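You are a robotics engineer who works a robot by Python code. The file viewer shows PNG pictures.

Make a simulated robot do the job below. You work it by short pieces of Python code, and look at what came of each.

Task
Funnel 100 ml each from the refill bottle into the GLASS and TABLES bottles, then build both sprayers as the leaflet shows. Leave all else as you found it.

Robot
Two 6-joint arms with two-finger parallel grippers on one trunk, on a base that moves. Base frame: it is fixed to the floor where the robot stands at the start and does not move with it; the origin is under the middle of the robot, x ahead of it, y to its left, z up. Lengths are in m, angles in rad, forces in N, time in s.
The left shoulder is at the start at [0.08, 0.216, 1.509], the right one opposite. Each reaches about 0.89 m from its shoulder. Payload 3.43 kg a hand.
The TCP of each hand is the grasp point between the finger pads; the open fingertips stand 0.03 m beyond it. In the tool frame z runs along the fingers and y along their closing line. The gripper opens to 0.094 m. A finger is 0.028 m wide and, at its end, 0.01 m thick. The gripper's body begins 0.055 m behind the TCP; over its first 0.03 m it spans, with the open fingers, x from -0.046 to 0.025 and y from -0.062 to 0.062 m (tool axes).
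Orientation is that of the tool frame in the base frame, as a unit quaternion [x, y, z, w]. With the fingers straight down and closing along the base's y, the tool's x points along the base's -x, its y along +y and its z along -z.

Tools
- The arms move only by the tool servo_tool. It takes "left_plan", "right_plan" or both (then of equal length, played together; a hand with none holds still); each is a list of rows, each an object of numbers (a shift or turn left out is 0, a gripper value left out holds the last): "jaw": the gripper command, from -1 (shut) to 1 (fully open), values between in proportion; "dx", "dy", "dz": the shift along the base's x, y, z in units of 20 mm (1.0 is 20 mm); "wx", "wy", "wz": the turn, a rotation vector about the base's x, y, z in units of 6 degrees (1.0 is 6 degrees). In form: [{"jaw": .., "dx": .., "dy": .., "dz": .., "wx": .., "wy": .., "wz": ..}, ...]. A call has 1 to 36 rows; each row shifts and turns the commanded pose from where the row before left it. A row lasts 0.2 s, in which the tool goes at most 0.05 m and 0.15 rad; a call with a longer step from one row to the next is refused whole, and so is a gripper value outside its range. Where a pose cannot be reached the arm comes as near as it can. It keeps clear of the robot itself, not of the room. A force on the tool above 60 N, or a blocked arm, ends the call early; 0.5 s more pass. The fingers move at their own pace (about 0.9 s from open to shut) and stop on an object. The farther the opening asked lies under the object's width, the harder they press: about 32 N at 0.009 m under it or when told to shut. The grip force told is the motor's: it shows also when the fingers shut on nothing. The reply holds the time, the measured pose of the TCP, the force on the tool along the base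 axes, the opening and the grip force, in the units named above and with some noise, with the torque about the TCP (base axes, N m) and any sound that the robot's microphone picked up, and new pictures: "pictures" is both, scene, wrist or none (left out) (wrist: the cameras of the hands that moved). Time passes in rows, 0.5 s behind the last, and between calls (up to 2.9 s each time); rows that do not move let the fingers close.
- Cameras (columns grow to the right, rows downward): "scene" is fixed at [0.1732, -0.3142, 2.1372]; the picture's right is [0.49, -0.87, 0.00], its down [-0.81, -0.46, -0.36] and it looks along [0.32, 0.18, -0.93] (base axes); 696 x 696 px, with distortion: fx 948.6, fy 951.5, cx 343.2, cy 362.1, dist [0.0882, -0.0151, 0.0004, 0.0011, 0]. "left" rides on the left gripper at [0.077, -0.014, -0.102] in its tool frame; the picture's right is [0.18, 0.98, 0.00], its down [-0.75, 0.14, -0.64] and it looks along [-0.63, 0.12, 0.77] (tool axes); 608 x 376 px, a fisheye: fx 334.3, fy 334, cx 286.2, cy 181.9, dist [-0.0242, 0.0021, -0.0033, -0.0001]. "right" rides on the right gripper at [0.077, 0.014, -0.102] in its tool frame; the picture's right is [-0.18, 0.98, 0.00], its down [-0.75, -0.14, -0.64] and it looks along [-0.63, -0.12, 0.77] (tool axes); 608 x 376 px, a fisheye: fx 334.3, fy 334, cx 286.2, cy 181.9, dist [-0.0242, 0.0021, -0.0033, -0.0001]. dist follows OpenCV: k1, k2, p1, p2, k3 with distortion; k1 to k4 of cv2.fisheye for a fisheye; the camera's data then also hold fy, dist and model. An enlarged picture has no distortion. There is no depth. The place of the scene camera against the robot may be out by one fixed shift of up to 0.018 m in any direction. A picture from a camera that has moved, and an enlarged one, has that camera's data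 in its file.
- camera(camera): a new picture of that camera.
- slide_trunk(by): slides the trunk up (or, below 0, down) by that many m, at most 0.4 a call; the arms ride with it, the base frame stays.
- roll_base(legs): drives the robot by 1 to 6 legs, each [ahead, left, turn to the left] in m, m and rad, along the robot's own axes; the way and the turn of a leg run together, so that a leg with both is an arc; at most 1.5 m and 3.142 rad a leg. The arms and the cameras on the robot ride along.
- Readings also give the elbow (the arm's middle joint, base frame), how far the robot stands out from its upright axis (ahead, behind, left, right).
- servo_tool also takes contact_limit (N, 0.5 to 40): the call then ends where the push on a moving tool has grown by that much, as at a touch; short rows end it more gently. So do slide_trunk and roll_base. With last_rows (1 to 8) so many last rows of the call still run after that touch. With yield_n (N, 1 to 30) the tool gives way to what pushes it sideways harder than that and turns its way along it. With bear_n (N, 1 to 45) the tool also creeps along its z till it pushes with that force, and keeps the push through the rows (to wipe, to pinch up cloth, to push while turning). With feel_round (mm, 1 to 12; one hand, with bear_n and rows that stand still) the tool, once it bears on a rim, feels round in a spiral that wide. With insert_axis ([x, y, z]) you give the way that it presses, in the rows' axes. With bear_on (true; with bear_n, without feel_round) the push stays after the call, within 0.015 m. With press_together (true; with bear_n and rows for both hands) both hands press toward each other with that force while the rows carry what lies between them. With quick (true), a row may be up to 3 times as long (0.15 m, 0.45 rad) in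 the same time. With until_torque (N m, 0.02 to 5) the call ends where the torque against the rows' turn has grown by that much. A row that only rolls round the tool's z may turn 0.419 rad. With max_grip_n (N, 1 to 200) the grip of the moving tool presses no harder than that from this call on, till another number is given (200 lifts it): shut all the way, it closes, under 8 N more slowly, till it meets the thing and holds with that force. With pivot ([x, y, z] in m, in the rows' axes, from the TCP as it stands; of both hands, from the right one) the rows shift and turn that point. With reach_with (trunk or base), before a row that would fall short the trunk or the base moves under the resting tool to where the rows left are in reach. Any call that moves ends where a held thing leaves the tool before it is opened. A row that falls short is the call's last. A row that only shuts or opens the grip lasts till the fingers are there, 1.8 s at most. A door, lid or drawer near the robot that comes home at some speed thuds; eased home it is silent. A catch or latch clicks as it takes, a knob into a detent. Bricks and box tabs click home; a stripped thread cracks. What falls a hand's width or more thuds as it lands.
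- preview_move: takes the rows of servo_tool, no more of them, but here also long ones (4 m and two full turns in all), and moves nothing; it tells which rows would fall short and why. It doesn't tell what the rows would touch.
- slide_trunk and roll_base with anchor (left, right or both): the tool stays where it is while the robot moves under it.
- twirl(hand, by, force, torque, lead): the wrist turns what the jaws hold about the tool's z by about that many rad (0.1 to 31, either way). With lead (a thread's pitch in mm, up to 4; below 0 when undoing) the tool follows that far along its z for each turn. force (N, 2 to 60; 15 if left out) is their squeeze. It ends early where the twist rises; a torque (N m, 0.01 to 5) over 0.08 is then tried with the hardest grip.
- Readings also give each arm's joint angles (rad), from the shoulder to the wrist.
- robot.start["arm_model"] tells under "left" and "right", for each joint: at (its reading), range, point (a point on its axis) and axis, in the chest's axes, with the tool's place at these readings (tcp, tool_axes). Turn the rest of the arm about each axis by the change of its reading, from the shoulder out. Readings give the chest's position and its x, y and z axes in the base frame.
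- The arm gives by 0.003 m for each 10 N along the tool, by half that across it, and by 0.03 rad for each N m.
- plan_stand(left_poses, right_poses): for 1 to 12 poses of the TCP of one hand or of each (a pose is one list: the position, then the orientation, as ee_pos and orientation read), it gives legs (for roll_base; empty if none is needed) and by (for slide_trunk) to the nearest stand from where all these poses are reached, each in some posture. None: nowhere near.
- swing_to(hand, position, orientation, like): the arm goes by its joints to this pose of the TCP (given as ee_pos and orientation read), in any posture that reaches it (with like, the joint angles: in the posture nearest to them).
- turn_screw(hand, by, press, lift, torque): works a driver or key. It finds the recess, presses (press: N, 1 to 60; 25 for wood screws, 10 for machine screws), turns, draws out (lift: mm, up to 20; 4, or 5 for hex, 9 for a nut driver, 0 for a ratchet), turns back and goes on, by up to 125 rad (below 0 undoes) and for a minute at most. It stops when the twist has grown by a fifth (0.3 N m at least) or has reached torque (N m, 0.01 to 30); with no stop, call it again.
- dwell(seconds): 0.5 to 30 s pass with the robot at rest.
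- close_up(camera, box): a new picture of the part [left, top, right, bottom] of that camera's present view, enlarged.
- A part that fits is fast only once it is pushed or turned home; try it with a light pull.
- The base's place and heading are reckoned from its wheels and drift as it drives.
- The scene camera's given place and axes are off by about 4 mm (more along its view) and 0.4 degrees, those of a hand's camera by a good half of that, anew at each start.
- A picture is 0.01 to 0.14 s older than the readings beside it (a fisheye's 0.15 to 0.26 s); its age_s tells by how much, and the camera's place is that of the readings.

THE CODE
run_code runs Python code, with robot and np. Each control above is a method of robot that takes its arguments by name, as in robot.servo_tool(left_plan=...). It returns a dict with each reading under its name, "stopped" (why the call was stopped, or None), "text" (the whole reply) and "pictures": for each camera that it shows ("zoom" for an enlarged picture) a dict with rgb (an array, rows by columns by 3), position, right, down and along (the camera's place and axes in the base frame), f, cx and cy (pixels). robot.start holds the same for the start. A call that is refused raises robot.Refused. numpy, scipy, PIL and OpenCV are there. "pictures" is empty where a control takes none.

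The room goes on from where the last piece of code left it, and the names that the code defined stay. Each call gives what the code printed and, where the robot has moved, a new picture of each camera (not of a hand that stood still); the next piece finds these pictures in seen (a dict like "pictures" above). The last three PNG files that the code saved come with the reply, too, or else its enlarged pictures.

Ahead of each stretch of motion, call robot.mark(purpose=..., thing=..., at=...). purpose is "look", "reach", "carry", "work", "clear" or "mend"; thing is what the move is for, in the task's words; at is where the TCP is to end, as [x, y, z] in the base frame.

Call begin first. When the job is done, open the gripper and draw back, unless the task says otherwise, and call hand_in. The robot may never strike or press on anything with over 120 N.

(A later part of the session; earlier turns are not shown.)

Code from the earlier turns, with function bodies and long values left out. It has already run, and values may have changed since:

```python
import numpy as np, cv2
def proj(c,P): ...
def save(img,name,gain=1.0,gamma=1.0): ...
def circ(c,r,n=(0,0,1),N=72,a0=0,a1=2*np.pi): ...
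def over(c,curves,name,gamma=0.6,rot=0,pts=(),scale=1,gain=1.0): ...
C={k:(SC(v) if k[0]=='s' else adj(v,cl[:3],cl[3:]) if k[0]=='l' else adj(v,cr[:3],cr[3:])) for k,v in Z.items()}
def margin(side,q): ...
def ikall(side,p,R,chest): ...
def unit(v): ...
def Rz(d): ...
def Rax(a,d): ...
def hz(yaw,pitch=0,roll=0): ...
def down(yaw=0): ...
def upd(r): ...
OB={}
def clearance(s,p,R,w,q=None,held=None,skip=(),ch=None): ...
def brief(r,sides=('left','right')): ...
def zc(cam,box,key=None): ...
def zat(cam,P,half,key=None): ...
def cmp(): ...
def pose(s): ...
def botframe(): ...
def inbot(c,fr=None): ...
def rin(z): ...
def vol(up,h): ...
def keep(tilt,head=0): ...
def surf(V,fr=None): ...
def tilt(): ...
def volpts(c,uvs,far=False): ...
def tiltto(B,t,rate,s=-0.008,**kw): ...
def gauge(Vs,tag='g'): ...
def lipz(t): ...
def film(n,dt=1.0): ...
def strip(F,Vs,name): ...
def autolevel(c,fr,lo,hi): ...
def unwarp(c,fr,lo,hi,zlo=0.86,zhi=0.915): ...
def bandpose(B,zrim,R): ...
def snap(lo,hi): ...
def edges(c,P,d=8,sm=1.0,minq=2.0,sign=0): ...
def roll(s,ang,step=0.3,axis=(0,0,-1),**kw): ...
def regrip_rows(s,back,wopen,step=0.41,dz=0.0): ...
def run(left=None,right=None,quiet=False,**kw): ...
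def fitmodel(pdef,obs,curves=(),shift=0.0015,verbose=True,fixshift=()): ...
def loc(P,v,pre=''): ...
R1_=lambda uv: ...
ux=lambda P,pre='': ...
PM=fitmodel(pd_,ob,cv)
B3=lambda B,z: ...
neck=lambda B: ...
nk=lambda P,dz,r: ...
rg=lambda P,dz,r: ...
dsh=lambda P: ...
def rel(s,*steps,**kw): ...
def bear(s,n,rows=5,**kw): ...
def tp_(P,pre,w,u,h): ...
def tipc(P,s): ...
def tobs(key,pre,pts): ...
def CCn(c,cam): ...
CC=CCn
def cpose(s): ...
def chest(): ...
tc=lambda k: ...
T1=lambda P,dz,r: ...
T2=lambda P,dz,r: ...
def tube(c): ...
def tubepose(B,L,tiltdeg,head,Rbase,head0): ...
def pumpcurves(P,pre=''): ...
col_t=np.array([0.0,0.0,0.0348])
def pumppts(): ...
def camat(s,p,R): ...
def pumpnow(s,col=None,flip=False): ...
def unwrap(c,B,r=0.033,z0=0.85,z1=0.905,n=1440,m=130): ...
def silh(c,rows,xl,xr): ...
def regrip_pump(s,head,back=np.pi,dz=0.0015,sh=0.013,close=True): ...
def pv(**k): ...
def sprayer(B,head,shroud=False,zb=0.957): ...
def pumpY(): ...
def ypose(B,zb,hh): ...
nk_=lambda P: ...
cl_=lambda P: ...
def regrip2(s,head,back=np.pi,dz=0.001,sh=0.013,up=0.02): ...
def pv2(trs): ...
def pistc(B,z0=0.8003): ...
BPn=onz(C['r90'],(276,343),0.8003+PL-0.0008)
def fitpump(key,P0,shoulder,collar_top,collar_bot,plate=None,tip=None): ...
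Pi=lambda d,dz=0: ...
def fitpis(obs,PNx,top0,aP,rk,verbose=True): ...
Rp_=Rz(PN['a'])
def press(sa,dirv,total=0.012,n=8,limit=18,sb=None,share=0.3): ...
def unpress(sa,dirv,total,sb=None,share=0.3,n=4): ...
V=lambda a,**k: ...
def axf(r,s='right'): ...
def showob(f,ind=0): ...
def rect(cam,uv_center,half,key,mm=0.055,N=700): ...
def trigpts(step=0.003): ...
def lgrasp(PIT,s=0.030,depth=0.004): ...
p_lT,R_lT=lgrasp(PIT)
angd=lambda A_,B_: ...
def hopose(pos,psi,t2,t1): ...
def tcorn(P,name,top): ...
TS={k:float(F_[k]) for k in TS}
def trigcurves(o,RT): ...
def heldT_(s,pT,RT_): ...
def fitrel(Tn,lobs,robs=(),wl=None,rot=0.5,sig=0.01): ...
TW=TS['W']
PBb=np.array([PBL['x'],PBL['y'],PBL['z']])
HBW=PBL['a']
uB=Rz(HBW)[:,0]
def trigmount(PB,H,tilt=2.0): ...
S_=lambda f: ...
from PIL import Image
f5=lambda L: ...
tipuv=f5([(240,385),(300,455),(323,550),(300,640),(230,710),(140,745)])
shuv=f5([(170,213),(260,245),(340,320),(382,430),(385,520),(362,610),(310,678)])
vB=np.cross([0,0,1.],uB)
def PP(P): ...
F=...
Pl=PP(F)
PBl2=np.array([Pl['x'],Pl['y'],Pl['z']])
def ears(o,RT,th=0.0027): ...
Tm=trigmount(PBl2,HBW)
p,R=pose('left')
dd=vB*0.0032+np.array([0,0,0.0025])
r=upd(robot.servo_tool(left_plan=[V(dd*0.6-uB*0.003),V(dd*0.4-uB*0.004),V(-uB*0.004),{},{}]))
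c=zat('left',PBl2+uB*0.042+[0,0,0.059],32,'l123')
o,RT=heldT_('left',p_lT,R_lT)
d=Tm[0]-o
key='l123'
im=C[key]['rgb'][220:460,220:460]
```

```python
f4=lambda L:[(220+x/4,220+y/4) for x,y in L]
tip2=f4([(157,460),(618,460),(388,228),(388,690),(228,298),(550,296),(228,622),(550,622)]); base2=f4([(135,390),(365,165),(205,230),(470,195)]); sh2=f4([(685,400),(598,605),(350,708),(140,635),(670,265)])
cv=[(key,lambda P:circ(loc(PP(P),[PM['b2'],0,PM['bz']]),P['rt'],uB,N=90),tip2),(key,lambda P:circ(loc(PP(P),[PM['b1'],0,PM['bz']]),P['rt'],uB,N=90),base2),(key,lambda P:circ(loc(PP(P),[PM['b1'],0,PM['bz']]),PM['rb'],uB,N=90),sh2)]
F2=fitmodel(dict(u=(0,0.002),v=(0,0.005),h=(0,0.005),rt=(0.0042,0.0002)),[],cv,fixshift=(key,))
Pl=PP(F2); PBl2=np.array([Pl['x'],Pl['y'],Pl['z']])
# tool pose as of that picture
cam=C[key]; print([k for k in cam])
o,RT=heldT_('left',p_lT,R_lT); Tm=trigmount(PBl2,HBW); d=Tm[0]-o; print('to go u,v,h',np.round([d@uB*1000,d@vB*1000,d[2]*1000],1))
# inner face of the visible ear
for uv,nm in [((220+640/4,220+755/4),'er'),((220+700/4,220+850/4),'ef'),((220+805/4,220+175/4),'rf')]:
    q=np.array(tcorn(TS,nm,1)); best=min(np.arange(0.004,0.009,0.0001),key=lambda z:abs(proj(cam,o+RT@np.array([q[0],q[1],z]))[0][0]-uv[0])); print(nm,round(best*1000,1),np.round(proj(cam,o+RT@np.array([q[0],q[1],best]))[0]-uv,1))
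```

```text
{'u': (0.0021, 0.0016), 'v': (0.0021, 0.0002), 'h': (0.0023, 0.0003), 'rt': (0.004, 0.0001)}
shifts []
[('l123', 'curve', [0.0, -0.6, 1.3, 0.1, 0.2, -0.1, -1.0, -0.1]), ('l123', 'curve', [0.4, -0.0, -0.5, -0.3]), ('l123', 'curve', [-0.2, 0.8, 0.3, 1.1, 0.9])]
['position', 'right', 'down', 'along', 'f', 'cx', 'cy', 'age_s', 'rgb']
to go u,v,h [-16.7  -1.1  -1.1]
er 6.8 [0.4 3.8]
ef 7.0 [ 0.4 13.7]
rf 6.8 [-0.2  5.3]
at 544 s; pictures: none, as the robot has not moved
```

```python
ax=-uB
p,R=pose('left'); dd=-vB*0.001+np.array([0,0,-0.0008])
robot.mark(purpose='work',thing='blue trigger: click onto the pump',at=list(map(float,p+dd+ax*0.017)))
r=upd(robot.servo_tool(left_plan=[V(dd+ax*0.001,jaw=-1),V(ax*0.003),V(ax*0.004),V(ax*0.003),{},{},{}],max_grip_n=5,contact_limit=5)); brief(r); print(r.get('heard'),axf(r))
c=zat('left',PBl2+uB*0.042+[0,0,0.059],32,'l124'); save(c['rgb'],'b.png',gamma=0.7)
o,RT=heldT_('left',p_lT,R_lT); d=Tm[0]-o; print('to go u,v,h',np.round([d@uB*1000,d@vB*1000,d[2]*1000],1))
```

```text
left p [0.4251 0.1487 1.0086] F [-0.4, 0.7, -0.8] T [0.0, 0.0, 0.01] w 0.0187 g 6.6 q [-0.61 -0.83  0.    2.13 -0.89 -0.44  1.04]
right p [0.4875 0.134  0.9933] F [0.8, -1.2, -0.7] T [-0.03, 0.01, 0.02] w 0.0348 g 16.1 q [-0.9   0.26  0.    1.53  0.   -1.79 -2.02]
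t 546.0 stopped: None | left joints allow a turn about the tool's z of: [4.014, -2.094] | chest [0.1294, -0.0001, 1.5057]
None -0.01
to go u,v,h [-5.1 -1.2  0.2]
at 546 s; pictures: scene, left, b.png
```

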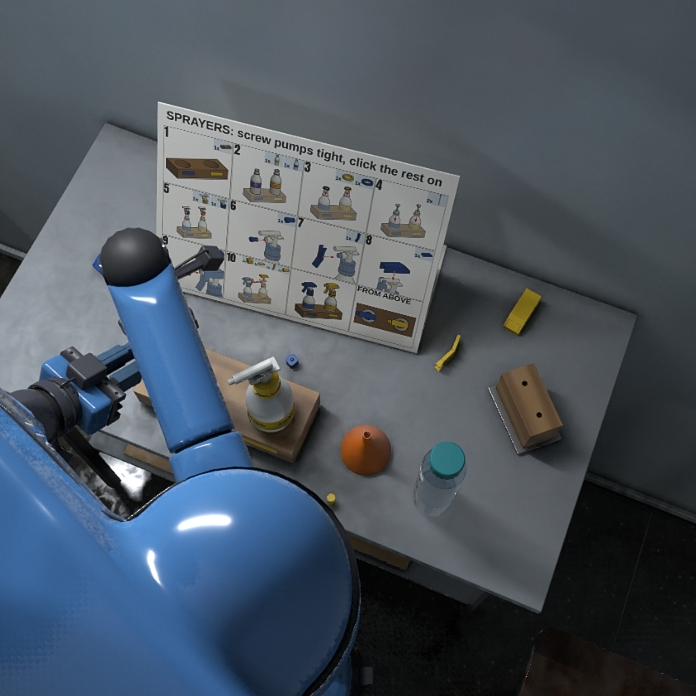

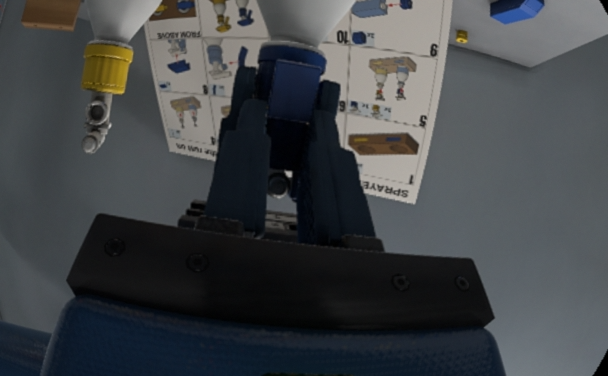

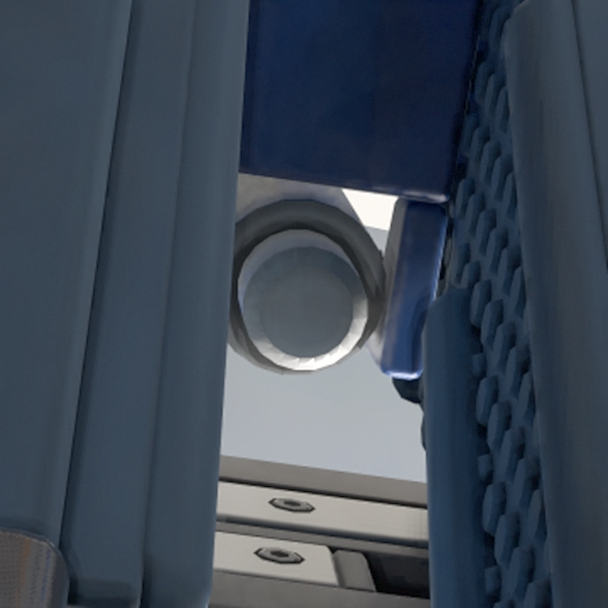

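```python
def pushsnap(s,axv,first=None,step=0.001,nmax=10,fmax=6,still=2):
    global ax
    ax=unit(axv); tot=0
    for i in range(nmax):
        d=ax*step+(first if (i==0 and first is not None) else 0); tot+=step
        r=upd(robot.servo_tool(**{s+'_plan':[V(d)]+[{}]*(still+1)}))
        Fv=np.array(r[s]['force']) if s in r and isinstance(r[s],dict) and 'force' in r[s] else None
        brief(r,(s,)); f=axf(r); print(i,'tot',round(tot*1000,1),'ax',f,r.get('heard'))
        if r.get('heard') or abs(f)>fmax: break
    return r
r=pushsnap('left',-uB,first=-vB*0.0006,step=0.0015,nmax=3,fmax=3)
```

```text
left p [0.4273 0.1483 1.0098] F [0.0, -0.5, 0.5] T [0.0, 0.0, -0.03] w 0.0187 g 6.9 q [-0.57 -0.83  0.    2.13 -0.85 -0.41  0.98]
t 546.9 stopped: None | left joints allow a turn about the tool's z of: [4.014, -2.094] | chest [0.1295, 0.0, 1.5057]
0 tot 1.5 ax -0.08 None
left p [0.43   0.1497 1.009 ] F [0.5, -0.5, 0.1] T [-0.01, -0.03, -0.01] w 0.0187 g 7.0 q [-0.56 -0.83  0.    2.13 -0.83 -0.41  0.97]
t 547.8 stopped: None | left joints allow a turn about the tool's z of: [4.014, -2.094] | chest [0.1294, -0.0001, 1.5057]
1 tot 3.0 ax -0.2 None
left p [0.4307 0.1476 1.0098] F [-2.8, -0.6, 0.2] T [0.03, 0.12, -0.01] w 0.019 g 7.1 q [-0.55 -0.82  0.    2.13 -0.8  -0.41  0.93]
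t 548.7 stopped: None | left joints allow a turn about the tool's z of: [3.84, -2.094] / heard: snap | chest [0.1293, 0.0, 1.5057]
2 tot 4.5 ax -1.06 snap
at 549 s; pictures: scene, left
```

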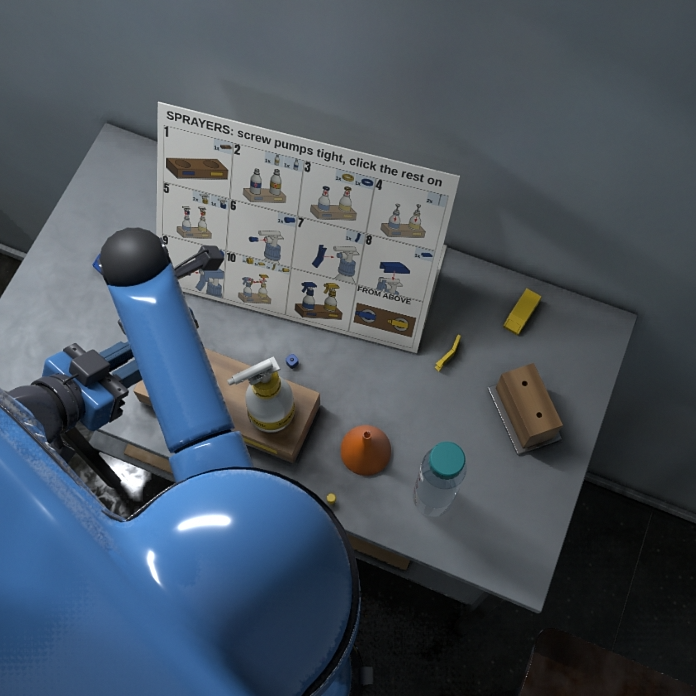

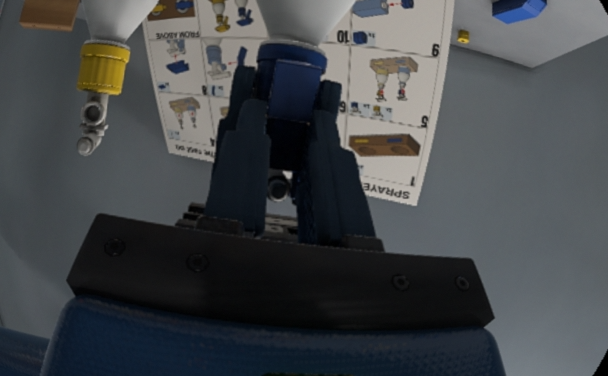

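```python
print(r['text'])
robot.mark(purpose='work',thing='blue trigger: light pull check',at=list(map(float,pose('left')[0]+uB*0.001)))
r=upd(robot.servo_tool(left_plan=[V(uB*0.0011),{},{},{},{}])); brief(r); print(axf(r),r.get('heard'))
c=zat('left',PBl2+uB*0.042+[0,0,0.059],32,'l125'); save(c['rgb'],'b.png',gamma=0.7)
c=zat('right',PBb+uB*0.02+[0,0,0.02],60,'r125'); save(c['rgb'],'c.png',gamma=0.6)
```

```text
time: 548.7
left_ee_pos: [0.4307, 0.1476, 1.0098]
left_orientation: [0.094, 0.862, -0.053, 0.495]
left_force: [-2.8, -0.6, 0.2]
left_mean force: [-2.11, -0.31, 1.16]
left_wrist_torque: [0.03, 0.12, -0.01]
left_width: 0.019
left_gripper_force: 7.1
left_joint angles: [-0.55, -0.822, 0.0, 2.129, -0.801, -0.407, 0.93]
left_elbow: [0.0032, 0.3406, 1.2337]
right_ee_pos: [0.4878, 0.1342, 0.9933]
right_orientation: [0.994, -0.108, 0.0, 0.0]
right_force: [1.8, 0.4, 0.3]
right_mean force: [1.32, 1.09, 0.33]
right_wrist_torque: [-0.03, 0.01, -0.02]
right_width: 0.0348
right_gripper_force: 15.4
right_joint angles: [-0.902, 0.262, 0.0, 1.531, 0.002, -1.791, -2.025]
right_elbow: [0.2923, -0.116, 1.1638]
left joints allow a turn about the tool's z of: [3.84, -2.094]
trunk travel left (down, up): [-0.837, 0.003]
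robot x, y, heading: [0.1283, 0.0, -0.005]
stands out: [0.457, 0.367, 0.415, 0.314]
chest position: [0.1293, 0.0, 1.5057]
chest axes: [[1.0, 0.0003, 0.0], [-0.0003, 1.0, -0.0002], [0.0, 0.0002, 1.0]]
heard: snap
left p [0.4286 0.1483 1.0086] F [0.9, -2.1, 1.3] T [-0.02, 0.04, -0.05] w 0.0186 g 5.7 q [-0.55 -0.82  0.    2.13 -0.82 -0.4   0.95]
right p [0.4874 0.1343 0.9933] F [-1.5, 2.0, 0.3] T [-0.02, -0.09, -0.03] w 0.0348 g 15.2 q [-0.9   0.26  0.    1.53  0.   -1.79 -2.02]
t 549.8 stopped: None | left joints allow a turn about the tool's z of: [3.84, -2.094] | chest [0.1295, -0.0002, 1.5057]
1.0 None
at 550 s; pictures: scene, b.png, c.png
```

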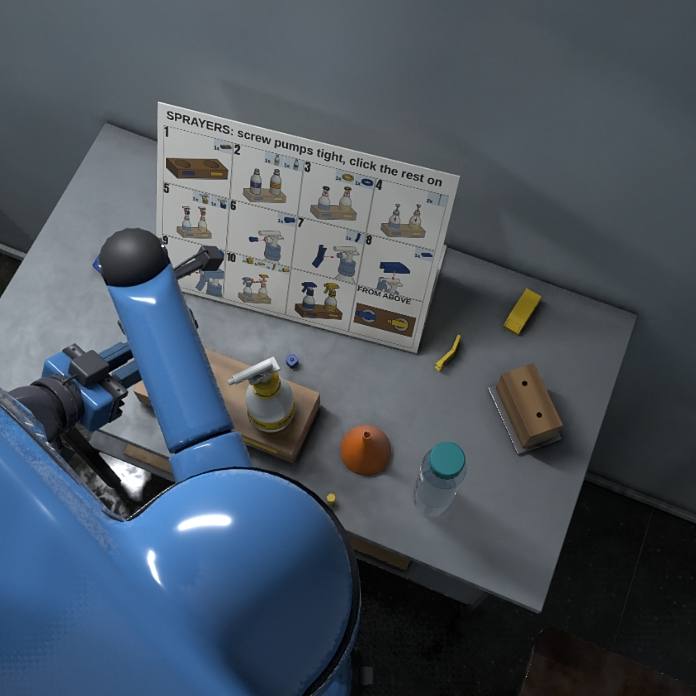

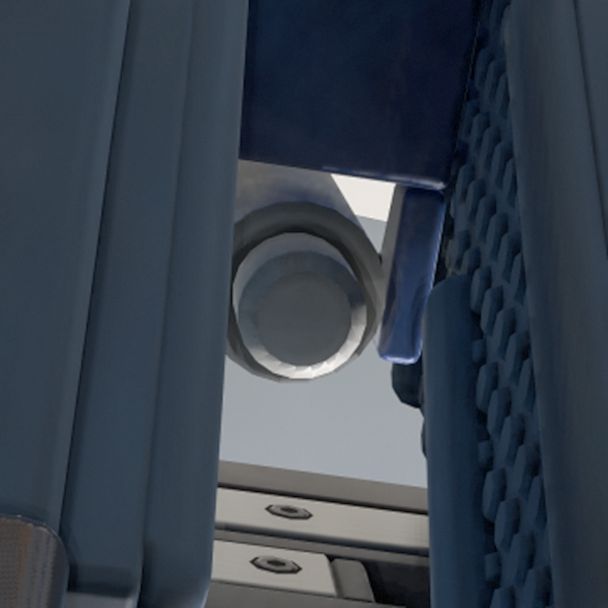

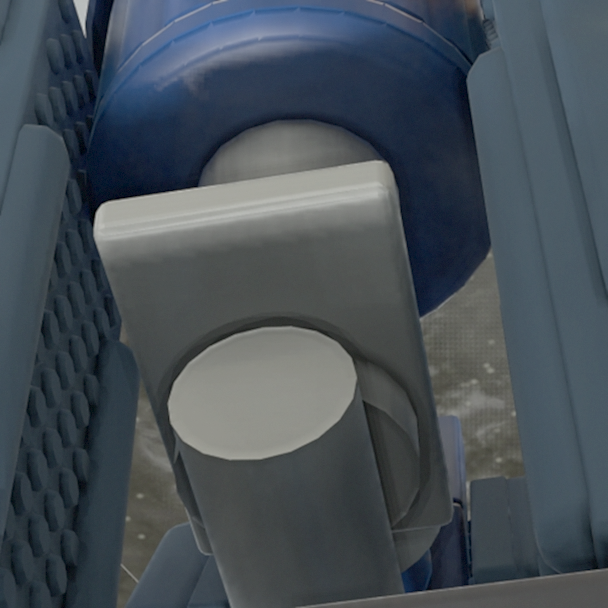

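```python
SH=np.array([0.611,0.349,0.81])
c=zat('right',SH,45,'r126'); save(c['rgb'],'a.png',gamma=0.7)
c=zat('left',SH,40,'l126'); save(c['rgb'],'b.png',gamma=0.7)
c=zc('scene',[355,240,435,320],'s126'); save(c['rgb'],'c.png',gamma=0.9)
```

```text
at 550 s; pictures: a.png, b.png, c.png
```

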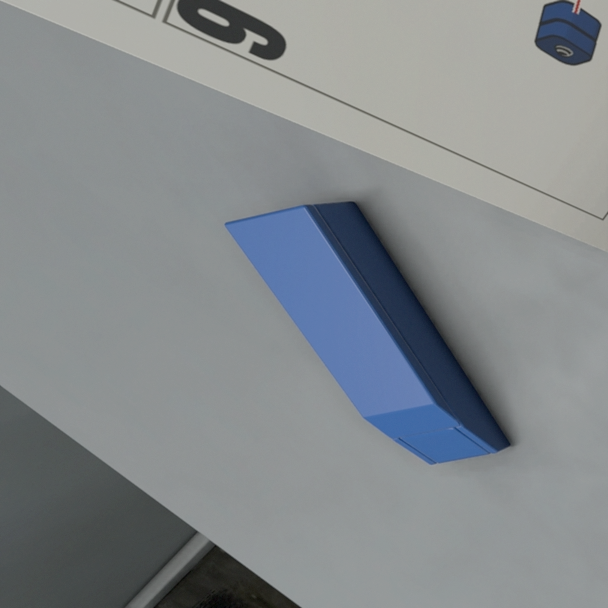

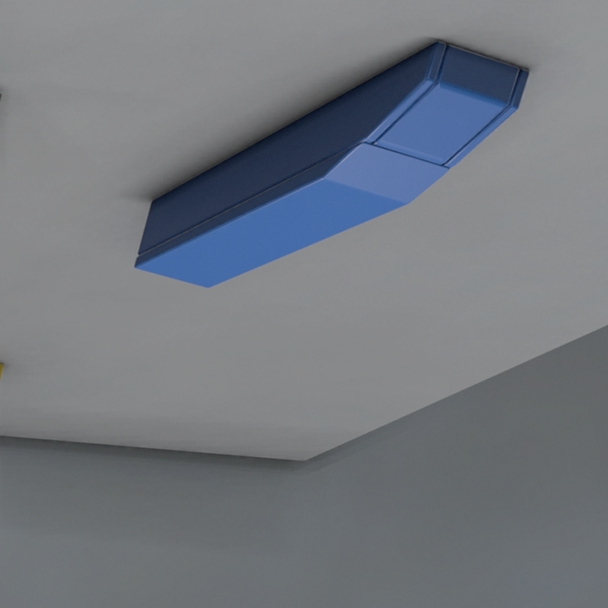

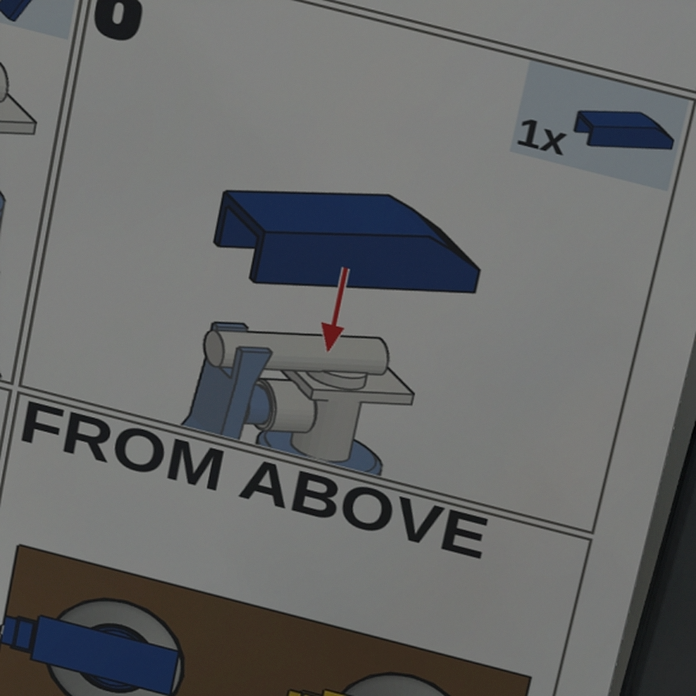

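```python
ZT=0.8003
def shp(P,s,side,h):  # s along front (0 = front end), side +1 left, h height
    return np.array([P['x'],P['y'],ZT])+Rz(P['a'])@np.array([s,side*P['W']/2,h])
ft=lambda sd:(lambda P:shp(P,0,sd,P['H'])); fb=lambda sd:(lambda P:shp(P,0,sd,0)); tr_=lambda sd:(lambda P:shp(P,-P['Lt'],sd,P['H'])); rt_=lambda sd:(lambda P:shp(P,-P['L'],sd,P['Hr'])); rb_=lambda sd:(lambda P:shp(P,-P['L'],sd,0))
ob=[('r126',ft(1),(225,223)),('r126',ft(-1),(308,206)),('r126',fb(-1),(356,202)),('r126',tr_(1),(362,417)),('r126',tr_(-1),(435,404)),('r126',rt_(1),(432,464)),('r126',rt_(-1),(497,452)),('r126',rb_(-1),(511,446)),
    ('l126',ft(-1),(134,267)),('l126',ft(1),(207,288)),('l126',fb(-1),(152,201)),('l126',tr_(-1),(322,179)),('l126',tr_(1),(408,204)),('l126',rt_(-1),(431,78)),('l126',rt_(1),(519,107)),('l126',rb_(-1),(438,40)),('l126',rb_(1),(529,68))]
SB=fitmodel(dict(x=(0.64,0.03),y=(0.349,0.03),a=(0,30),W=(0.023,0.005),H=(0.02,0.005),L=(0.07,0.01),Lt=(0.05,0.01),Hr=(0.007,0.005)),ob,shift=0.002)
```

```text
{'x': (0.639, 0.0022), 'y': (0.3422, 0.0019), 'a': (-14.5628, 0.3168), 'W': (0.0252, 0.0004), 'H': (0.0186, 0.0004), 'L': (0.0682, 0.0005), 'Lt': (0.0499, 0.0004), 'Hr': (0.0074, 0.0003)}
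shifts [[-1.2, 0.3, -0.3], [1.2, -0.3, -0.8]]
[('r126', (225, 223), [-0.8, 0.7]), ('r126', (308, 206), [-3.4, 0.9]), ('r126', (356, 202), [0.7, 0.4]), ('r126', (362, 417), [2.0, -1.4]), ('r126', (435, 404), [0.7, -1.3]), ('r126', (432, 464), [-1.4, -0.2]), ('r126', (497, 452), [0.6, 0.3]), ('r126', (511, 446), [0.2, -0.2]), ('l126', (134, 267), [-0.2, 2.3]), ('l126', (207, 288), [-0.6, 1.5]), ('l126', (152, 201), [0.5, -0.9]), ('l126', (322, 179), [0.5, -2.3]), ('l126', (408, 204), [-1.4, -1.6]), ('l126', (431, 78), [-1.9, -0.7]), ('l126', (519, 107), [-0.3, -0.0]), ('l126', (438, 40), [2.3, 0.4]), ('l126', (529, 68), [1.2, 2.9])]
at 550 s; pictures: none, as the robot has not moved
```

```python
a=rect('scene',(388,275),42,'s127',mm=0.042,N=1000); save(a,'a.png',gamma=0.7)
a=rect('scene',(385,320),42,'s128',mm=0.045,N=1000); save(a,'b.png',gamma=0.7)
a=rect('scene',(318,300),36,'s129',mm=0.04,N=1000); save(a,'c.png',gamma=0.7)
```

```text
at 550 s; pictures: a.png, b.png, c.png
```

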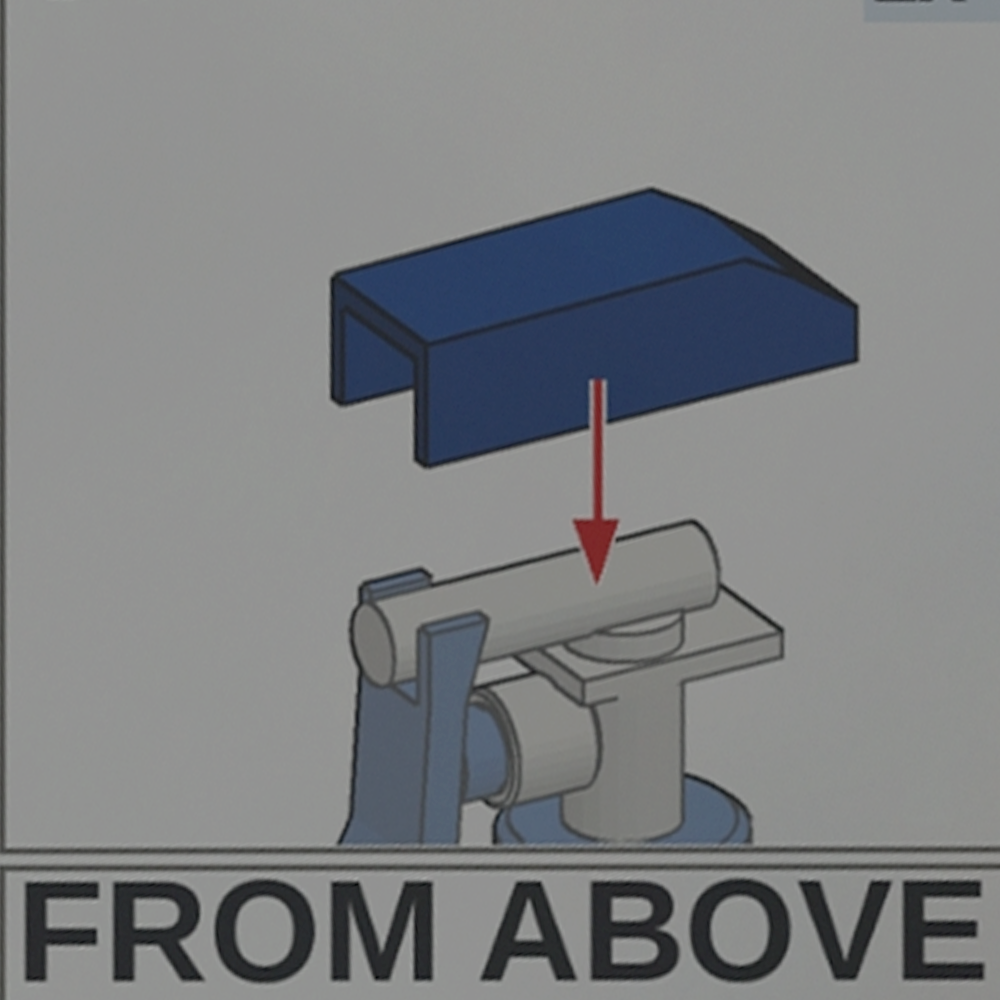

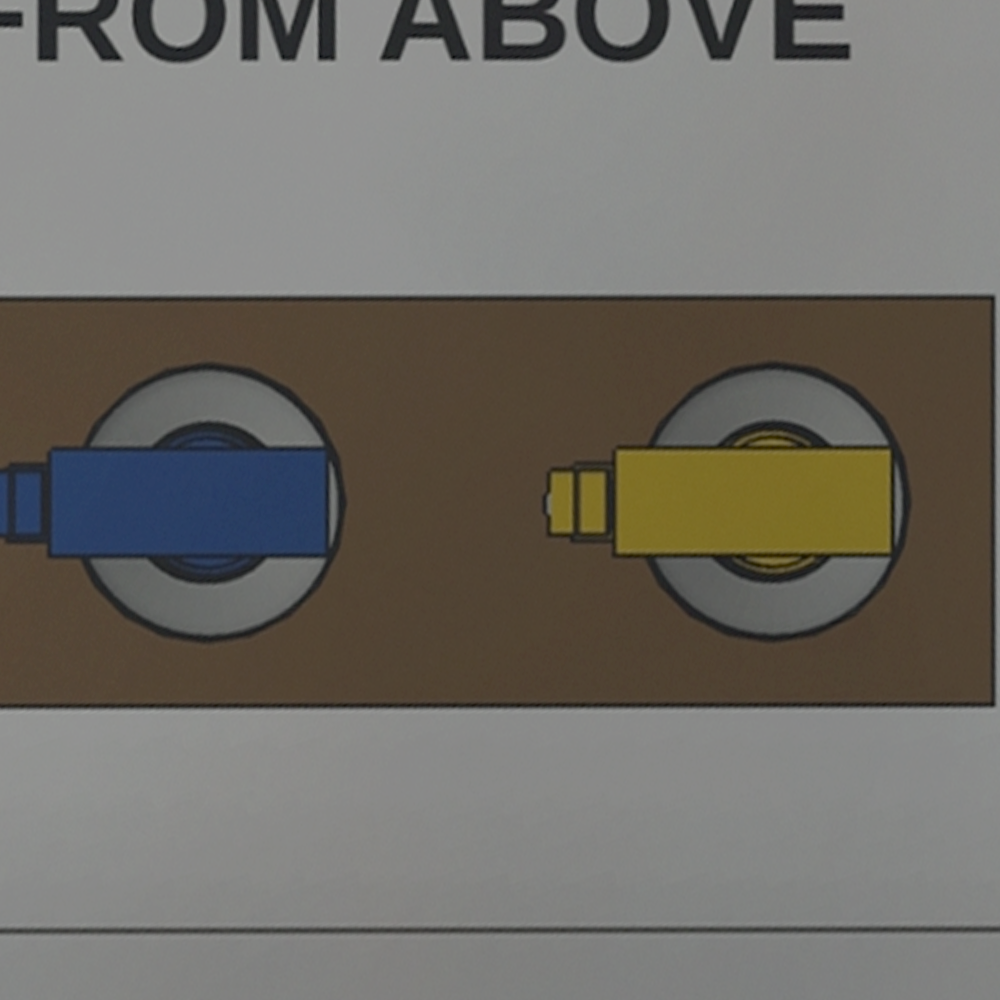

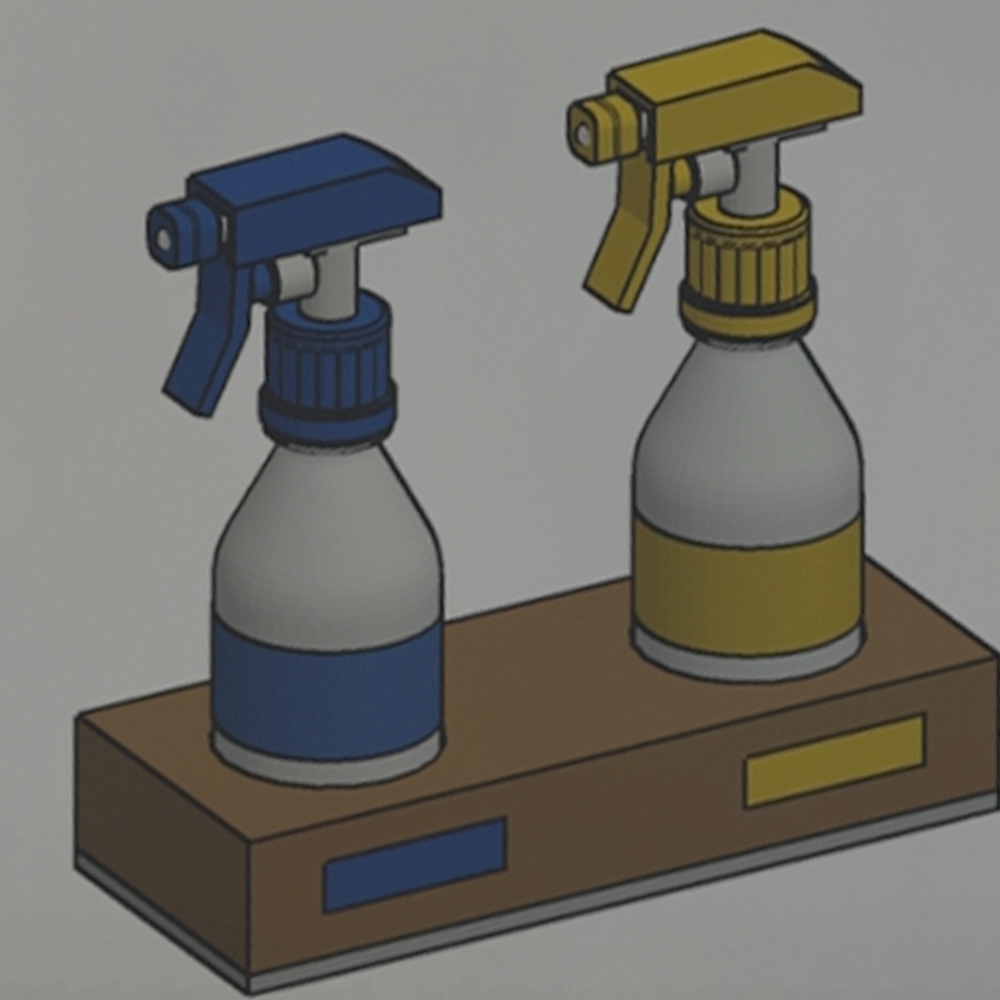

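```python
NB=np.array([0.5932,0.0199,0.807])
c=zat('scene',NB,14,'s130'); save(c['rgb'],'a.png',gamma=0.7)
for s in('left','right'):
    full=CC(robot.camera(camera=s)['pictures'][s],s); print(s,proj(full,NB),proj(full,np.array([0.755,0.341,0.807])))
c=zat('left',np.array([0.755,0.341,0.807]),16,'l130'); save(c['rgb'],'b.png',gamma=0.7)
a=rect('scene',(200,268),36,'s131',mm=0.04,N=800); save(a,'c.png',gamma=0.7)
```

```text
left [[213.745  -57.7542]] [[464.196   35.3305]]
right [[ 367.5856 -115.4735]] [[  1.6201 -64.7753]]
at 550 s; pictures: a.png, b.png, c.png
```

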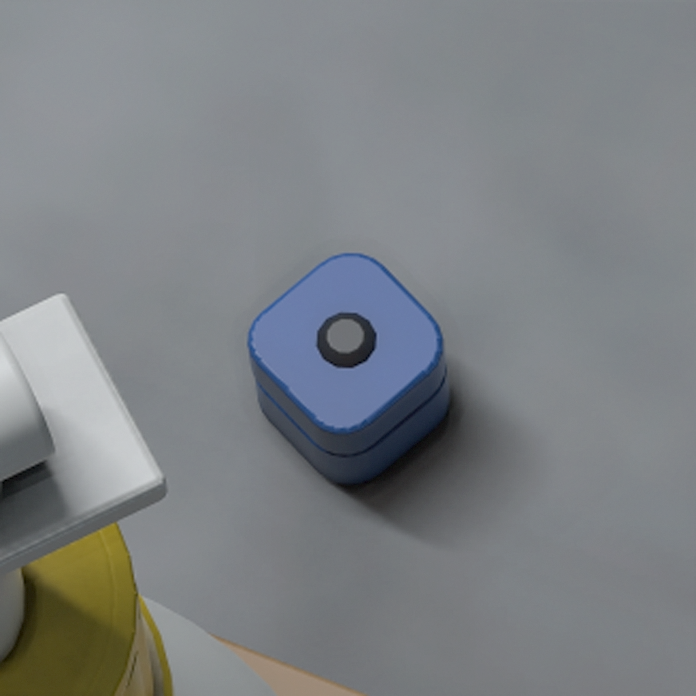

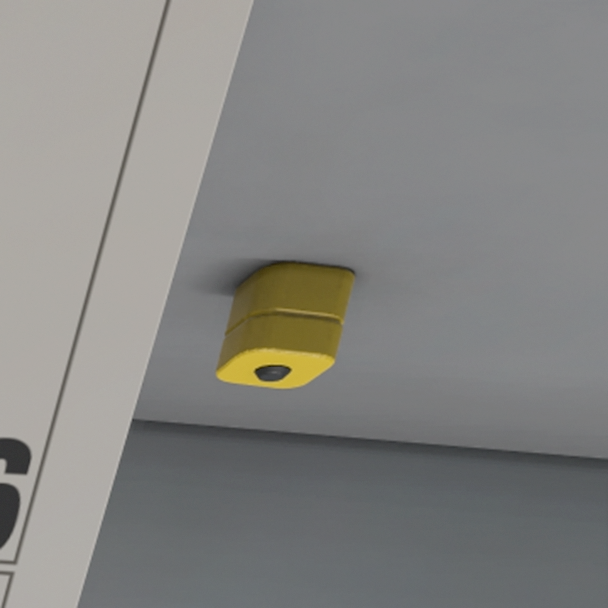

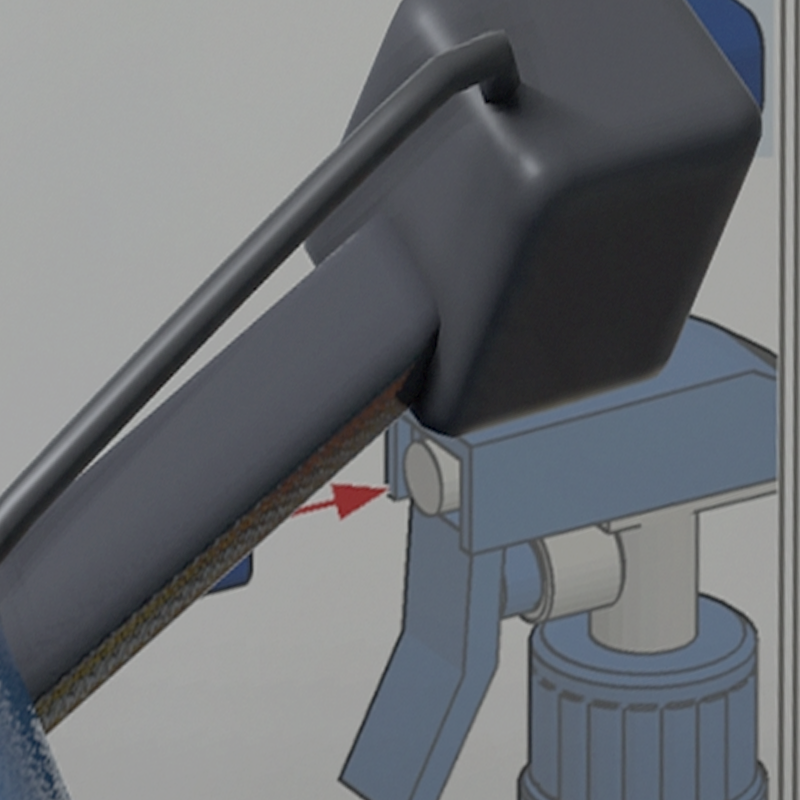

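```python
def rsq(cen,R,w,rr,N=8):
    pts=[]
    for k in range(4):
        a0=k*np.pi/2; cc_=(w/2-rr)*np.sqrt(2)*np.array([np.cos(a0+np.pi/4),np.sin(a0+np.pi/4)])
        for t in np.linspace(a0,a0+np.pi/2,N): pts.append(np.r_[cc_+rr*np.array([np.cos(t),np.sin(t)]),0])
    pts.append(pts[0]); return cen+np.array(pts)@R.T
nzt=lambda P:rsq(np.array([P['x'],P['y'],ZT+P['h']]),Rz(P['a']),P['w'],P['r']); nzb=lambda P:rsq(np.array([P['x'],P['y'],ZT]),Rz(P['a']),P['w'],P['r'])
NBp=fitmodel(dict(x=(0.593,0.01),y=(0.02,0.01),a=(-15,30),w=(0.015,0.004),r=(0.004,0.002),h=(0.014,0.004)),[('s130',lambda P:np.array([P['x'],P['y'],ZT+P['h']]),(346,341))],
  [('s130',nzt,[(270,305),(315,268),(352,253),(392,273),(430,313),(444,343),(425,378),(380,417),(342,433),(300,413),(262,376),(248,344)]),('s130',nzb,[(350,484),(385,470),(435,428),(451,398),(310,466),(272,428)])])
over(C['s130'],[nzt(NBp),nzb(NBp)],'a.png')
print(BPn, Rp_, col_t)
```

```text
{'x': (0.5919, 0.0001), 'y': (0.0192, 0.0001), 'a': (-17.8398, 1.0864), 'w': (0.0161, 0.0001), 'r': (0.0046, 0.0003), 'h': (0.0138, 0.0004)}
shifts []
[('s130', (346, 341), [0.0, 1.8]), ('s130', 'curve', [-0.9, -1.8, -0.7, 0.8, -0.1, 0.4, -1.1, -0.6, -0.8, 0.8, 2.2, 0.3]), ('s130', 'curve', [-0.9, -0.2, 0.4, 1.6, 0.1, 0.8])]
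[ 0.583  -0.4083  0.8188] [[-0.6961  0.7179  0.    ]
 [-0.7179 -0.6961 -0.    ]
 [-0.      0.      1.    ]] [0.     0.     0.0348]
at 550 s; pictures: a.png
```

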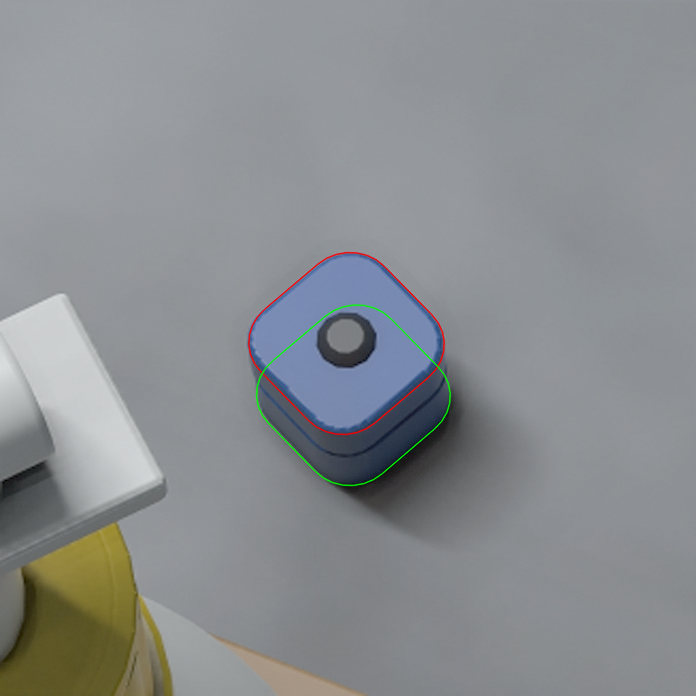

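```python
NB=np.array([0.5919,0.0192,ZT]); NH=0.0138
OB['bspray']=sprayer(PBb,HBW,False); 
def nzgrasp(cen,yaw,lean,tipz=0.004,xo=0.0):
    "hand at yaw; lean>0: body leans to the camera side. returns tcp, R"
    R0=down(yaw); R=R0@Rax([0,1,0],-lean) if False else R0@Rotation.from_rotvec([0,np.radians(-lean),0]).as_matrix()
    tipc=np.r_[cen[:2],ZT+tipz]+R[:,0]*xo
    return tipc-R[:,2]*0.03,R
from scipy.spatial.transform import Rotation
print(np.round(down(0),2), np.round(hz(46,8,0),2), np.round(hz(46,8,180),2))
for yaw in (-17.8,72.2,162.2,252.2):
    for lean in (-8,0,8,15):
        p,R=nzgrasp(NB,yaw,lean,0.006)
        for s in ('right',):
            sols=ikall(s,p,R,chest())
            if sols:
                q=sols[0]; cl=clearance(s,p,R,0.035,q=q,skip=('table',))
                print(s,yaw,lean,np.round(R[:,2],2),[(np.round(q,2).tolist(),round(margin(s,q),2)) for q in sols][:2],cl)
            else: print(s,yaw,lean,'none')
```

```text
,  0.0266,  1.0344],
       [ 0.5587,  0.0394,  1.0207],
       [ 0.5777,  0.0521,  1.007 ],
       [ 0.3461, -0.0804,  1.1849],
       [ 0.365 , -0.0677,  1.1712],
       [ 0.384 , -0.0549,  1.1575],
       [ 0.403 , -0.0422,  1.1438],
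       [ 0.422 , -0.0294,  1.1301],
       [ 0.441 , -0.0167,  1.1164],
       [ 0.4599, -0.004 ,  1.1027],
       [ 0.4789,  0.0088,  1.089 ],
       [ 0.4979,  0.0215,  1.0753],
       [ 0.5169,  0.0342,  1.0616],
       [ 0.5359,  0.047 ,  1.048 ],
       [ 0.5548,  0.0597,  1.0343],
       [ 0.5738,  0.0724,  1.0206],
       [ 0.3529, -0.0684,  1.2054],
       [ 0.3718, -0.0557,  1.1917],
       [ 0.3908, -0.043 ,  1.178 ],
       [ 0.4098, -0.0302,  1.1643],
       [ 0.4288, -0.0175,  1.1506],
       [ 0.4478, -0.0047,  1.137 ],
       [ 0.4667,  0.008 ,  1.1233],
       [ 0.4857,  0.0207,  1.1096],
       [ 0.5047,  0.0335,  1.0959],
       [ 0.5237,  0.0462,  1.0822],
       [ 0.5426,  0.0589,  1.0685],
       [ 0.5616,  0.0717,  1.0548],
       [ 0.5806,  0.0844,  1.0411],
       [ 0.3677, -0.0694,  1.2251],
       [ 0.3867, -0.0567,  1.2114],
       [ 0.4057, -0.0439,  1.1977],
       [ 0.4247, -0.0312,  1.1841],
       [ 0.4437, -0.0185,  1.1704],
       [ 0.4626, -0.0057,  1.1567],
       [ 0.4816,  0.007 ,  1.143 ],
       [ 0.5006,  0.0197,  1.1293],
       [ 0.5196,  0.0325,  1.1156],
       [ 0.5385,  0.0452,  1.1019],
       [ 0.5575,  0.058 ,  1.0882],
       [ 0.5765,  0.0707,  1.0745],
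       [ 0.5955,  0.0834,  1.0608],
       [ 0.2317, -0.1815,  1.533 ],
       [ 0.2437, -0.1735,  1.5113],
       [ 0.2557, -0.1654,  1.4897],
       [ 0.2678, -0.1574,  1.468 ],
       [ 0.2798, -0.1493,  1.4464],
       [ 0.2918, -0.1413,  1.4248],
       [ 0.3038, -0.1332,  1.4031],
       [ 0.3158, -0.1252,  1.3815],
       [ 0.3278, -0.1171,  1.3598],
       [ 0.3398, -0.1091,  1.3382],
       [ 0.3518, -0.101 ,  1.3166],
       [ 0.3638, -0.093 ,  1.2949],
       [ 0.3758, -0.0849,  1.2733],
       [ 0.3878, -0.0769,  1.2517],
       [ 0.3998, -0.0688,  1.23  ],
       [ 0.2463, -0.2029,  1.5331],
       [ 0.2583, -0.1948,  1.5115],
       [ 0.2703, -0.1868,  1.4898],
       [ 0.2824, -0.1787,  1.4682],
       [ 0.2944, -0.1707,  1.4466],
       [ 0.3064, -0.1626,  1.4249],
       [ 0.3184, -0.1546,  1.4033],
       [ 0.3304, -0.1465,  1.3816],
       [ 0.3424, -0.1385,  1.36  ],
       [ 0.3544, -0.1304,  1.3384],
       [ 0.3664, -0.1224,  1.3167],
       [ 0.3784, -0.1143,  1.2951],
       [ 0.3904, -0.1063,  1.2734],
       [ 0.4024, -0.0982,  1.2518],
       [ 0.4144, -0.0902,  1.2302],
       [ 0.2501, -0.2275,  1.5261],
       [ 0.2621, -0.2195,  1.5044],
       [ 0.2741, -0.2114,  1.4828],
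       [ 0.2861, -0.2034,  1.4611],
       [ 0.2981, -0.1953,  1.4395],
       [ 0.3101, -0.1873,  1.4179],
       [ 0.3222, -0.1792,  1.3962],
       [ 0.3342, -0.1712,  1.3746],
       [ 0.3462, -0.1631,  1.3529],
       [ 0.3582, -0.1551,  1.3313],
       [ 0.3702, -0.147 ,  1.3097],
       [ 0.3822, -0.139 ,  1.288 ],
       [ 0.3942, -0.1309,  1.2664],
       [ 0.4062, -0.1229,  1.2447],
       [ 0.4182, -0.1148,  1.2231],
       [ 0.2421, -0.2488,  1.5137],
       [ 0.2541, -0.2407,  1.492 ],
       [ 0.2661, -0.2327,  1.4704],
       [ 0.2781, -0.2246,  1.4488],
       [ 0.2901, -0.2166,  1.4271],
       [ 0.3021, -0.2085,  1.4055],
       [ 0.3141, -0.2005,  1.3838],
       [ 0.3261, -0.1924,  1.3622],
       [ 0.3381, -0.1844,  1.3406],
       [ 0.3501, -0.1763,  1.3189],
       [ 0.3621, -0.1683,  1.2973],
       [ 0.3741, -0.1602,  1.2757],
       [ 0.3861, -0.1522,  1.254 ],
       [ 0.3981, -0.1441,  1.2324],
       [ 0.4101, -0.1361,  1.2107],
       [ 0.2244, -0.261 ,  1.4993],
       [ 0.2364, -0.2529,  1.4777],
       [ 0.2484, -0.2449,  1.456 ],
       [ 0.2604, -0.2368,  1.4344],
       [ 0.2724, -0.2288,  1.4128],
       [ 0.2844, -0.2207,  1.3911],
       [ 0.2964, -0.2127,  1.3695],
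       [ 0.3084, -0.2046,  1.3478],
       [ 0.3204, -0.1966,  1.3262],
       [ 0.3324, -0.1885,  1.3046],
       [ 0.3444, -0.1805,  1.2829],
       [ 0.3564, -0.1724,  1.2613],
       [ 0.3684, -0.1644,  1.2396],
       [ 0.3804, -0.1563,  1.218 ],
       [ 0.3924, -0.1483,  1.1964],
       [ 0.2017, -0.2609,  1.4868],
       [ 0.2137, -0.2528,  1.4651],
       [ 0.2257, -0.2448,  1.4435],
       [ 0.2377, -0.2367,  1.4219],
       [ 0.2497, -0.2287,  1.4002],
       [ 0.2617, -0.2206,  1.3786],
       [ 0.2737, -0.2126,  1.3569],
       [ 0.2857, -0.2045,  1.3353],
       [ 0.2977, -0.1965,  1.3137],
       [ 0.3098, -0.1884,  1.292 ],
       [ 0.3218, -0.1804,  1.2704],
       [ 0.3338, -0.1723,  1.2488],
       [ 0.3458, -0.1643,  1.2271],
       [ 0.3578, -0.1562,  1.2055],
       [ 0.3698, -0.1482,  1.1838],
       [ 0.1802, -0.2485,  1.4795],
       [ 0.1922, -0.2404,  1.4578],
       [ 0.2042, -0.2324,  1.4362],
       [ 0.2162, -0.2243,  1.4145],
       [ 0.2282, -0.2163,  1.3929],
       [ 0.2402, -0.2082,  1.3713],
       [ 0.2522, -0.2002,  1.3496],
       [ 0.2642, -0.1921,  1.328 ],
       [ 0.2762, -0.1841,  1.3063],
       [ 0.2882, -0.176 ,  1.2847],
       [ 0.3002, -0.168 ,  1.2631],
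       [ 0.3123, -0.1599,  1.2414],
       [ 0.3243, -0.1519,  1.2198],
       [ 0.3363, -0.1438,  1.1982],
       [ 0.3483, -0.1358,  1.1765],
       [ 0.1656, -0.2271,  1.4793],
       [ 0.1776, -0.2191,  1.4577],
       [ 0.1896, -0.211 ,  1.436 ],
       [ 0.2016, -0.203 ,  1.4144],
       [ 0.2136, -0.1949,  1.3928],
       [ 0.2256, -0.1869,  1.3711],
       [ 0.2376, -0.1788,  1.3495],
       [ 0.2496, -0.1708,  1.3278],
       [ 0.2616, -0.1627,  1.3062],
       [ 0.2736, -0.1547,  1.2846],
       [ 0.2856, -0.1466,  1.2629],
       [ 0.2977, -0.1386,  1.2413],
       [ 0.3097, -0.1305,  1.2196],
       [ 0.3217, -0.1224,  1.198 ],
       [ 0.3337, -0.1144,  1.1764],
       [ 0.1618, -0.2025,  1.4864],
       [ 0.1738, -0.1944,  1.4647],
       [ 0.1858, -0.1864,  1.4431],
       [ 0.1978, -0.1783,  1.4215],
       [ 0.2098, -0.1703,  1.3998],
       [ 0.2218, -0.1622,  1.3782],
       [ 0.2338, -0.1542,  1.3565],
       [ 0.2458, -0.1461,  1.3349],
       [ 0.2579, -0.1381,  1.3133],
       [ 0.2699, -0.13  ,  1.2916],
       [ 0.2819, -0.122 ,  1.27  ],
       [ 0.2939, -0.1139,  1.2483],
       [ 0.3059, -0.1059,  1.2267],
       [ 0.3179, -0.0978,  1.2051],
       [ 0.3299, -0.0898,  1.1834],
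       [ 0.1699, -0.1812,  1.4987],
       [ 0.1819, -0.1732,  1.4771],
       [ 0.1939, -0.1651,  1.4555],
       [ 0.2059, -0.1571,  1.4338],
       [ 0.2179, -0.149 ,  1.4122],
       [ 0.2299, -0.141 ,  1.3905],
       [ 0.2419, -0.1329,  1.3689],
       [ 0.2539, -0.1249,  1.3473],
       [ 0.2659, -0.1168,  1.3256],
       [ 0.2779, -0.1088,  1.304 ],
       [ 0.2899, -0.1007,  1.2823],
       [ 0.3019, -0.0927,  1.2607],
       [ 0.3139, -0.0846,  1.2391],
       [ 0.3259, -0.0766,  1.2174],
       [ 0.3379, -0.0685,  1.1958],
       [ 0.1876, -0.169 ,  1.5131],
       [ 0.1996, -0.161 ,  1.4915],
       [ 0.2116, -0.1529,  1.4698],
       [ 0.2236, -0.1449,  1.4482],
       [ 0.2356, -0.1368,  1.4266],
       [ 0.2476, -0.1288,  1.4049],
       [ 0.2596, -0.1207,  1.3833],
       [ 0.2716, -0.1127,  1.3616],
       [ 0.2836, -0.1046,  1.34  ],
       [ 0.2956, -0.0966,  1.3184],
       [ 0.3076, -0.0885,  1.2967],
       [ 0.3196, -0.0805,  1.2751],
       [ 0.3316, -0.0724,  1.2534],
       [ 0.3436, -0.0644,  1.2318],
       [ 0.3556, -0.0563,  1.2102],
       [ 0.2102, -0.1691,  1.5256],
       [ 0.2222, -0.1611,  1.504 ],
       [ 0.2342, -0.153 ,  1.4824],
       [ 0.2462, -0.145 ,  1.4607],
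       [ 0.2582, -0.1369,  1.4391],
       [ 0.2703, -0.1289,  1.4174],
       [ 0.2823, -0.1208,  1.3958],
       [ 0.2943, -0.1128,  1.3742],
       [ 0.3063, -0.1047,  1.3525],
       [ 0.3183, -0.0967,  1.3309],
       [ 0.3303, -0.0886,  1.3092],
       [ 0.3423, -0.0806,  1.2876],
       [ 0.3543, -0.0725,  1.266 ],
       [ 0.3663, -0.0645,  1.2443],
       [ 0.3783, -0.0564,  1.2227]])})
right 252.2 15 none
at 550 s; pictures: none, as the robot has not moved
```

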